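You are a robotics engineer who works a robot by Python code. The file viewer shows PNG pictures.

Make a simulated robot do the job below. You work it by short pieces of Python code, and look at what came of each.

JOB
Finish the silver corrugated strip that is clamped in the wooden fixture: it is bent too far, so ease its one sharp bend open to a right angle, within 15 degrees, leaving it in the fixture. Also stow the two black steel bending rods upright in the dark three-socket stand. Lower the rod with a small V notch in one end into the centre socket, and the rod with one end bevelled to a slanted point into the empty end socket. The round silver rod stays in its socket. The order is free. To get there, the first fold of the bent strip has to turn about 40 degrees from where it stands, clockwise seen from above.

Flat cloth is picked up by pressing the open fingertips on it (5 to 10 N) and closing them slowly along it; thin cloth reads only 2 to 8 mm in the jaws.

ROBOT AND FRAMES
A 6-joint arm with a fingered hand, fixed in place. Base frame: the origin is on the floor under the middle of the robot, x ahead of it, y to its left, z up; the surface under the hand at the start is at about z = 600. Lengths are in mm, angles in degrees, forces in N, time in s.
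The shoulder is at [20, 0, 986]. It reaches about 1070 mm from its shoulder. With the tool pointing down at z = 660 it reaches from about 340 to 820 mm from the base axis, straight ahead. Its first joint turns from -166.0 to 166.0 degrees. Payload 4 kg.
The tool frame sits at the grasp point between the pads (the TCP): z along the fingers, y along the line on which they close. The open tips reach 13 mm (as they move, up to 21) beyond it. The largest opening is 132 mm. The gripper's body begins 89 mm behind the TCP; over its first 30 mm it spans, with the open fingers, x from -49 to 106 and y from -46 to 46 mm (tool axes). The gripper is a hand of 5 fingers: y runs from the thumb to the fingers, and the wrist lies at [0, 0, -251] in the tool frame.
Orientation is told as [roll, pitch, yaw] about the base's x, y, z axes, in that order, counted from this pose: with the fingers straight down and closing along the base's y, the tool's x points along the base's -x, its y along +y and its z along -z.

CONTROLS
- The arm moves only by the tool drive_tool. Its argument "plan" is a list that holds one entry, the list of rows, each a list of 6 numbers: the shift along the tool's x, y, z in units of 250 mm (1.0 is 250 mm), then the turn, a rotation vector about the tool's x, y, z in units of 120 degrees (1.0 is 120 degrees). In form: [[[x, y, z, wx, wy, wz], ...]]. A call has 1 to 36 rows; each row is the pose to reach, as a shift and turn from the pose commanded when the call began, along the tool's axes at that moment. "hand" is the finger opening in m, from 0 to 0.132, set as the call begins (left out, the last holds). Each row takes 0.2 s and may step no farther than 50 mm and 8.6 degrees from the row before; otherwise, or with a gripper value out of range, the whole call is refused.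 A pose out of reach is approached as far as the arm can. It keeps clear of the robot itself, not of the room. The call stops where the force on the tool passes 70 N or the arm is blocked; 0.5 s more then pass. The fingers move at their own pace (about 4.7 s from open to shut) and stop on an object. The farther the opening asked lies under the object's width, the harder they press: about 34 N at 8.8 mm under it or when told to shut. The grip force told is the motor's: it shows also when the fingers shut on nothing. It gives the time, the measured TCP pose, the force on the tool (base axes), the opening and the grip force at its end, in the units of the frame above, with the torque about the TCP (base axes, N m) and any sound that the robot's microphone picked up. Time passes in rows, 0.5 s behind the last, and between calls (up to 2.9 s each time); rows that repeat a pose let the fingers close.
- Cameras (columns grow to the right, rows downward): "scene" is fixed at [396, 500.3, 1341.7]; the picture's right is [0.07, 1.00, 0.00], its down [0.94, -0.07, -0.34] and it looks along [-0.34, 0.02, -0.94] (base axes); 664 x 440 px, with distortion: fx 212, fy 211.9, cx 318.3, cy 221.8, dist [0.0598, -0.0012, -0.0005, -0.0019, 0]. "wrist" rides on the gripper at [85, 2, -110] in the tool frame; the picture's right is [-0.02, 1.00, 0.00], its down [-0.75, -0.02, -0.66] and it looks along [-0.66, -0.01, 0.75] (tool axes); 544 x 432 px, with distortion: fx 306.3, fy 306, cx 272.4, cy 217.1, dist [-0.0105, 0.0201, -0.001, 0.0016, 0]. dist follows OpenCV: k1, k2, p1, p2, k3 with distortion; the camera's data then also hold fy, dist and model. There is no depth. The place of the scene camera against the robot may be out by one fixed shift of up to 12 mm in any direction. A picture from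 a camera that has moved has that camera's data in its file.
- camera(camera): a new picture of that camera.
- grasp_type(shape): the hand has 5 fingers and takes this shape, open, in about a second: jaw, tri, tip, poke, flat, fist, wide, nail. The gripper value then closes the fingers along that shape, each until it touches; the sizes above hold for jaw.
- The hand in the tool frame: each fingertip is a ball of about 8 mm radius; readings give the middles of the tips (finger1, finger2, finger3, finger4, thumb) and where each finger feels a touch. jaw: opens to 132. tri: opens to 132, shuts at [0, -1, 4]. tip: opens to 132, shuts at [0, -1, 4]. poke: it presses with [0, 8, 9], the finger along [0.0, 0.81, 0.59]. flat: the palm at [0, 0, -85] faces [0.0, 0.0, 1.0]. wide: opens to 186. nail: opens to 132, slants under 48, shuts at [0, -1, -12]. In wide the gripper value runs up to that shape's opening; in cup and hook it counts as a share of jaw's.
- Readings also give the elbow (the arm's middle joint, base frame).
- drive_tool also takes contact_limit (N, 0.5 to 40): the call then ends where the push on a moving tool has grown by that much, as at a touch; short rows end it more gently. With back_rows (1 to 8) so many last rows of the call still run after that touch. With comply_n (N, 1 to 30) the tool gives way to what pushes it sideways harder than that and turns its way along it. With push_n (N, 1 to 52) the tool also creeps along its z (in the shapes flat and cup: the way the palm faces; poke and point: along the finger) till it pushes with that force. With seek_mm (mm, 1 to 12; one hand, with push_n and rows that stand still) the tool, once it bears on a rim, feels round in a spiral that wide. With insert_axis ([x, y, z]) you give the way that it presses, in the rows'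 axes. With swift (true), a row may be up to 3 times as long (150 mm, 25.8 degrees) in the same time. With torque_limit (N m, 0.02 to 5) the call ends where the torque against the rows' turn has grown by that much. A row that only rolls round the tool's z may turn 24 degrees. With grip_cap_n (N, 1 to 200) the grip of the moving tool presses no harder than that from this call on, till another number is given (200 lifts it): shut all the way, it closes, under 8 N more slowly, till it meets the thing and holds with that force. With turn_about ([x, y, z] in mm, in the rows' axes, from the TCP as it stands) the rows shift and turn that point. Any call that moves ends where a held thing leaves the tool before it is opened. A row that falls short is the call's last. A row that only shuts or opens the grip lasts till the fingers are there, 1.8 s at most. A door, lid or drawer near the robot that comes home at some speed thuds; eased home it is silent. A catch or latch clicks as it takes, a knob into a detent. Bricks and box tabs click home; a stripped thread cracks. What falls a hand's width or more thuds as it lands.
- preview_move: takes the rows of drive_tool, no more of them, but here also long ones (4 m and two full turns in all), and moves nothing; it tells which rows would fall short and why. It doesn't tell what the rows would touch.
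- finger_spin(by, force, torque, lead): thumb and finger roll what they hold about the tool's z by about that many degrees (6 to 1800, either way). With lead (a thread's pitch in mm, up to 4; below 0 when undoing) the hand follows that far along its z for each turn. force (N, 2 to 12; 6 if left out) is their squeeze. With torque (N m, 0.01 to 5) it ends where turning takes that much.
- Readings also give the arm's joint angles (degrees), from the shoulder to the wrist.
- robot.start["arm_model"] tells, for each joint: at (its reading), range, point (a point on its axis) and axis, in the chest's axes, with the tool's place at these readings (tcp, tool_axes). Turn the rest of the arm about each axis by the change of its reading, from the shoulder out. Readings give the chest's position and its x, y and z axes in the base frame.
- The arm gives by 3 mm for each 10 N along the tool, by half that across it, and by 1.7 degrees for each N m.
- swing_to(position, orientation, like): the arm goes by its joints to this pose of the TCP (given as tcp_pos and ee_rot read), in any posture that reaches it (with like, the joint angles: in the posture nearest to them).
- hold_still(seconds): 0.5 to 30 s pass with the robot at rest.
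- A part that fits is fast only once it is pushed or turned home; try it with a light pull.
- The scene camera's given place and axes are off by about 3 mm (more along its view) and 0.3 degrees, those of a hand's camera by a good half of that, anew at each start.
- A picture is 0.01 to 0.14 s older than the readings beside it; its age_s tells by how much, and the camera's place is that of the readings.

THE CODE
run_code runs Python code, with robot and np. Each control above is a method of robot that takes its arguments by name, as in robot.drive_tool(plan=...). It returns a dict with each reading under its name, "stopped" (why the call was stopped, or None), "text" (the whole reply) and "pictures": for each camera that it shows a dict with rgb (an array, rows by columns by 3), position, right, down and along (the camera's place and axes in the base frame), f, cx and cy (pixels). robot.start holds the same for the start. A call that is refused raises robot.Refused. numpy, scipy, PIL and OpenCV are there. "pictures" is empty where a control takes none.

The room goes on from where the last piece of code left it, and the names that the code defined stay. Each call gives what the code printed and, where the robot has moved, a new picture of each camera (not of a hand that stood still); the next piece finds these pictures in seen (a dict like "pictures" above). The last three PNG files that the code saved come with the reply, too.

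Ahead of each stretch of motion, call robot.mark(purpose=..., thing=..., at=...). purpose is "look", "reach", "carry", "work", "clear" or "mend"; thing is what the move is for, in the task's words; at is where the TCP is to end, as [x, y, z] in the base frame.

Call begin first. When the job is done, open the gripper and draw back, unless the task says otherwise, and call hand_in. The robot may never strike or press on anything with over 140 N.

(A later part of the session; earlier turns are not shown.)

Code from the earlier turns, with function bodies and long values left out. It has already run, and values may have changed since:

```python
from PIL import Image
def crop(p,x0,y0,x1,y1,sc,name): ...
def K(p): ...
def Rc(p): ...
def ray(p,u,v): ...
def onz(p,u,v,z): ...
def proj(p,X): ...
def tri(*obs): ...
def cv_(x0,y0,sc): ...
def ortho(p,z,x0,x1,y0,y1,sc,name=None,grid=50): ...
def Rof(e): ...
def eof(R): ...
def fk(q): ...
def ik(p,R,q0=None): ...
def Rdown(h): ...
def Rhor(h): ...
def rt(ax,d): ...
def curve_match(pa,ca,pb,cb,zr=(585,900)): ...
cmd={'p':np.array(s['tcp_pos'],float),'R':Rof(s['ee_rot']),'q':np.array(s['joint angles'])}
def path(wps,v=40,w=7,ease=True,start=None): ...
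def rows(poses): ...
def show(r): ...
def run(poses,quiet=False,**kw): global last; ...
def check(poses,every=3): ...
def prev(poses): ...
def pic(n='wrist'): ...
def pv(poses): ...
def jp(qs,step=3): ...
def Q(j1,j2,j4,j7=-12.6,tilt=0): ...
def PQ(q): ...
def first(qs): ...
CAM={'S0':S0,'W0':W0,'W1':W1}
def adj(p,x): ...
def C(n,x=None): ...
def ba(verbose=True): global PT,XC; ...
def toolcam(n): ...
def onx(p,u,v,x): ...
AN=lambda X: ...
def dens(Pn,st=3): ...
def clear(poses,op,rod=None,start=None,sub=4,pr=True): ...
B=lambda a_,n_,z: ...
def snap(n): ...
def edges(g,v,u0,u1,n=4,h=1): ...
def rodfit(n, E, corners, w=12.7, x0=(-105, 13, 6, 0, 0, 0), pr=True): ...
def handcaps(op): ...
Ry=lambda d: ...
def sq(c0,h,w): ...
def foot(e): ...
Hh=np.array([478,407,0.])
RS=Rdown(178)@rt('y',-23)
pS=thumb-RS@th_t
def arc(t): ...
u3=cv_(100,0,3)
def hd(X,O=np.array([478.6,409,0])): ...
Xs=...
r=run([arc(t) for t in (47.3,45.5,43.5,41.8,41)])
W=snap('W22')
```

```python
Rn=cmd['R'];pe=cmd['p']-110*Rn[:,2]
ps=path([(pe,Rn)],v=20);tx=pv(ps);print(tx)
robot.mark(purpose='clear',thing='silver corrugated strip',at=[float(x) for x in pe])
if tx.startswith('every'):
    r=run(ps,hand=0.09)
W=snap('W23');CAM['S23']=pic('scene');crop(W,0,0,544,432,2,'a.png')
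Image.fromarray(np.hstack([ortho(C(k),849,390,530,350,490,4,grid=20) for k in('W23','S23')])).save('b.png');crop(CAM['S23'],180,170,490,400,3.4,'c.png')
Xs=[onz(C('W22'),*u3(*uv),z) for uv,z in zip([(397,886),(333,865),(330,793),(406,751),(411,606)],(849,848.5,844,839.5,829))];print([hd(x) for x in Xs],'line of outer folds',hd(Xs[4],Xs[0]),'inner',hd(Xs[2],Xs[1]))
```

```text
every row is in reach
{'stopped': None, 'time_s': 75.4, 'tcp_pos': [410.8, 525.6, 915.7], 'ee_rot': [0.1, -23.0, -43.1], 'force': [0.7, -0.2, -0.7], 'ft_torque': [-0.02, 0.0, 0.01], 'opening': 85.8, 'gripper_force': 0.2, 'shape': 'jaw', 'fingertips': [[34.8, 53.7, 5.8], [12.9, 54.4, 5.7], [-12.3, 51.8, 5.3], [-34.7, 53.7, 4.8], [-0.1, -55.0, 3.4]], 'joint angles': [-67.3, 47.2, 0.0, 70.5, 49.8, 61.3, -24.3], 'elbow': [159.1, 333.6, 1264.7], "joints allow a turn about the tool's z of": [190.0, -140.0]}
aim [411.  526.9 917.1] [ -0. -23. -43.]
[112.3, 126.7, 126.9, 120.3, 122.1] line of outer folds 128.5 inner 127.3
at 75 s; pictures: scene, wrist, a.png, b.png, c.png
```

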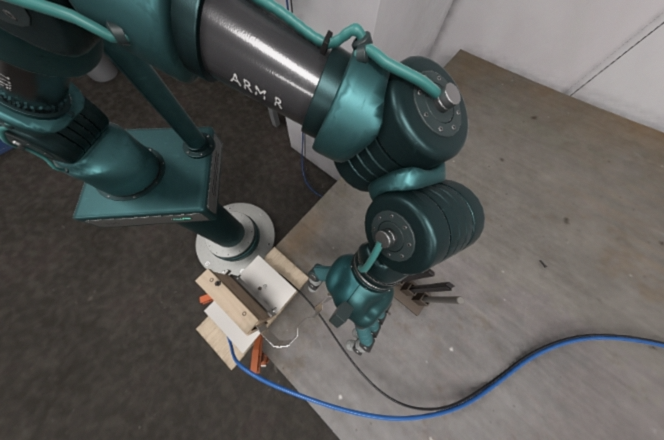

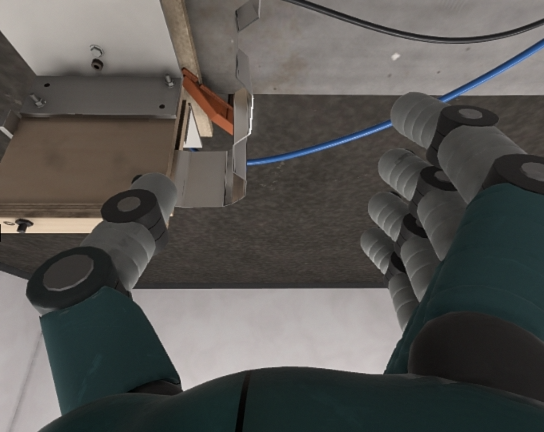

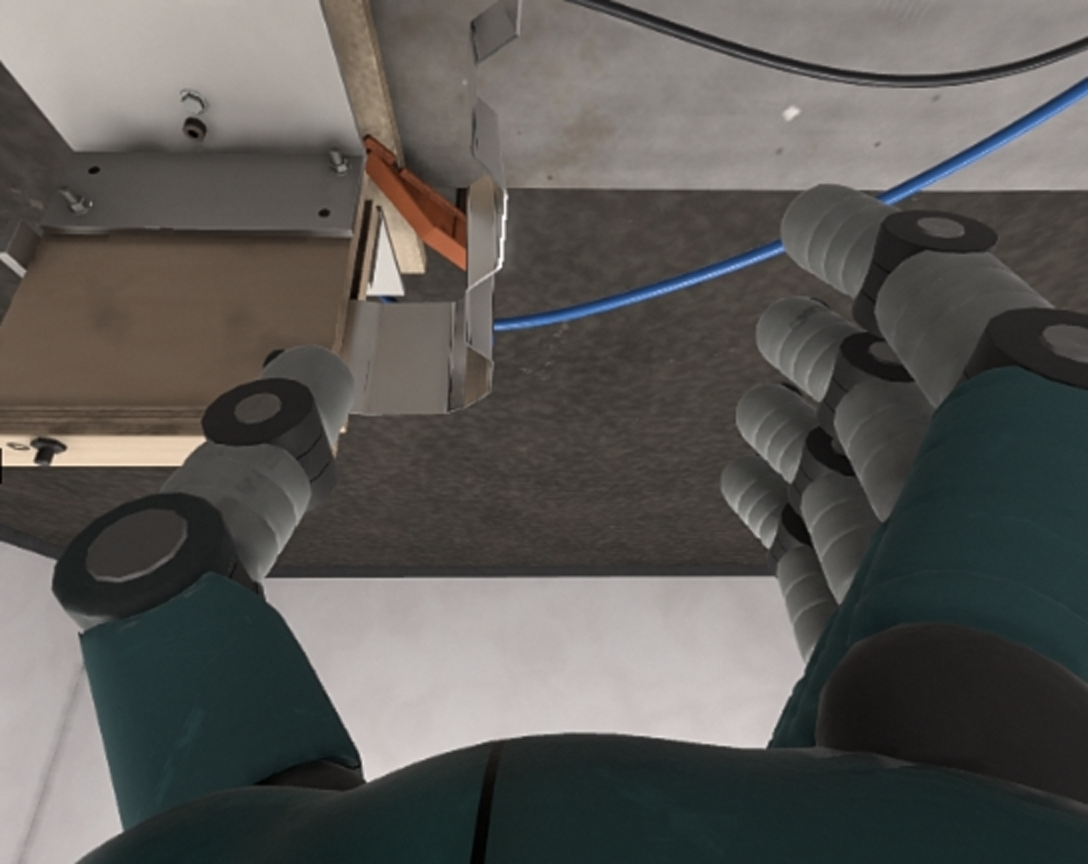

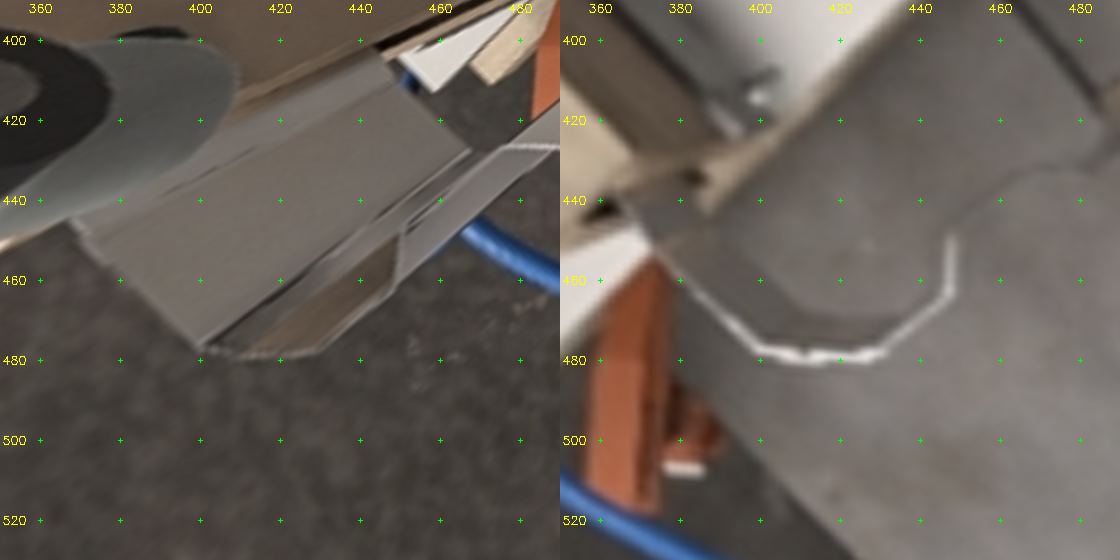

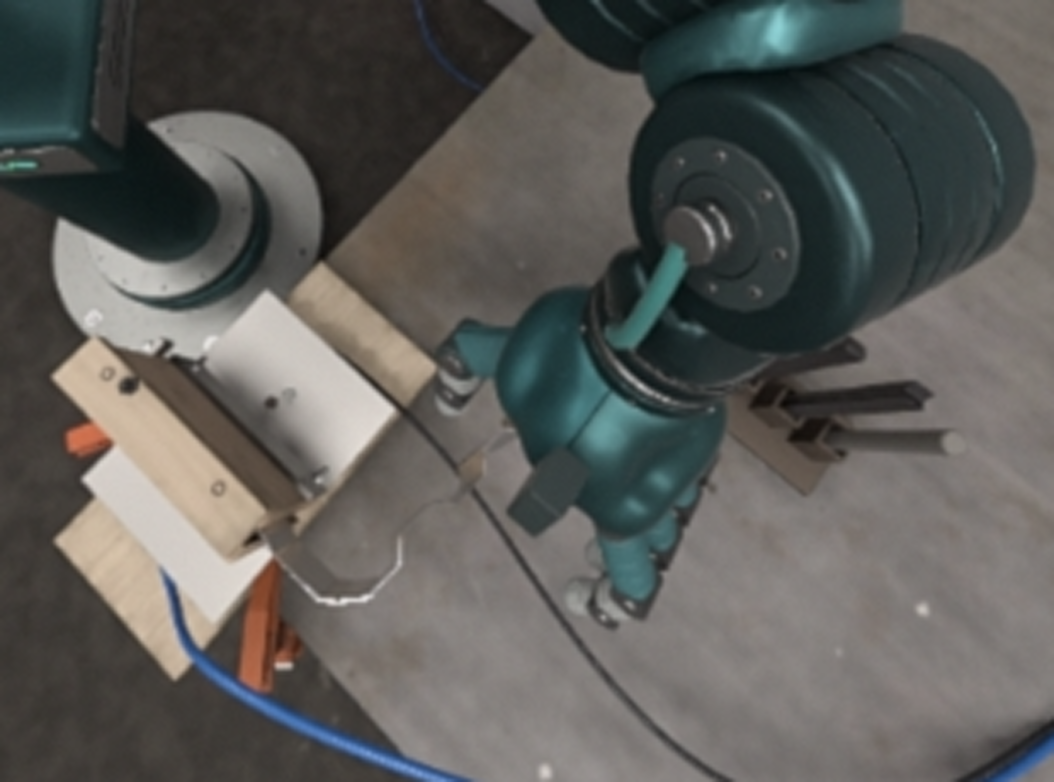

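Request:
hand_in()

```text
Handed in.
```

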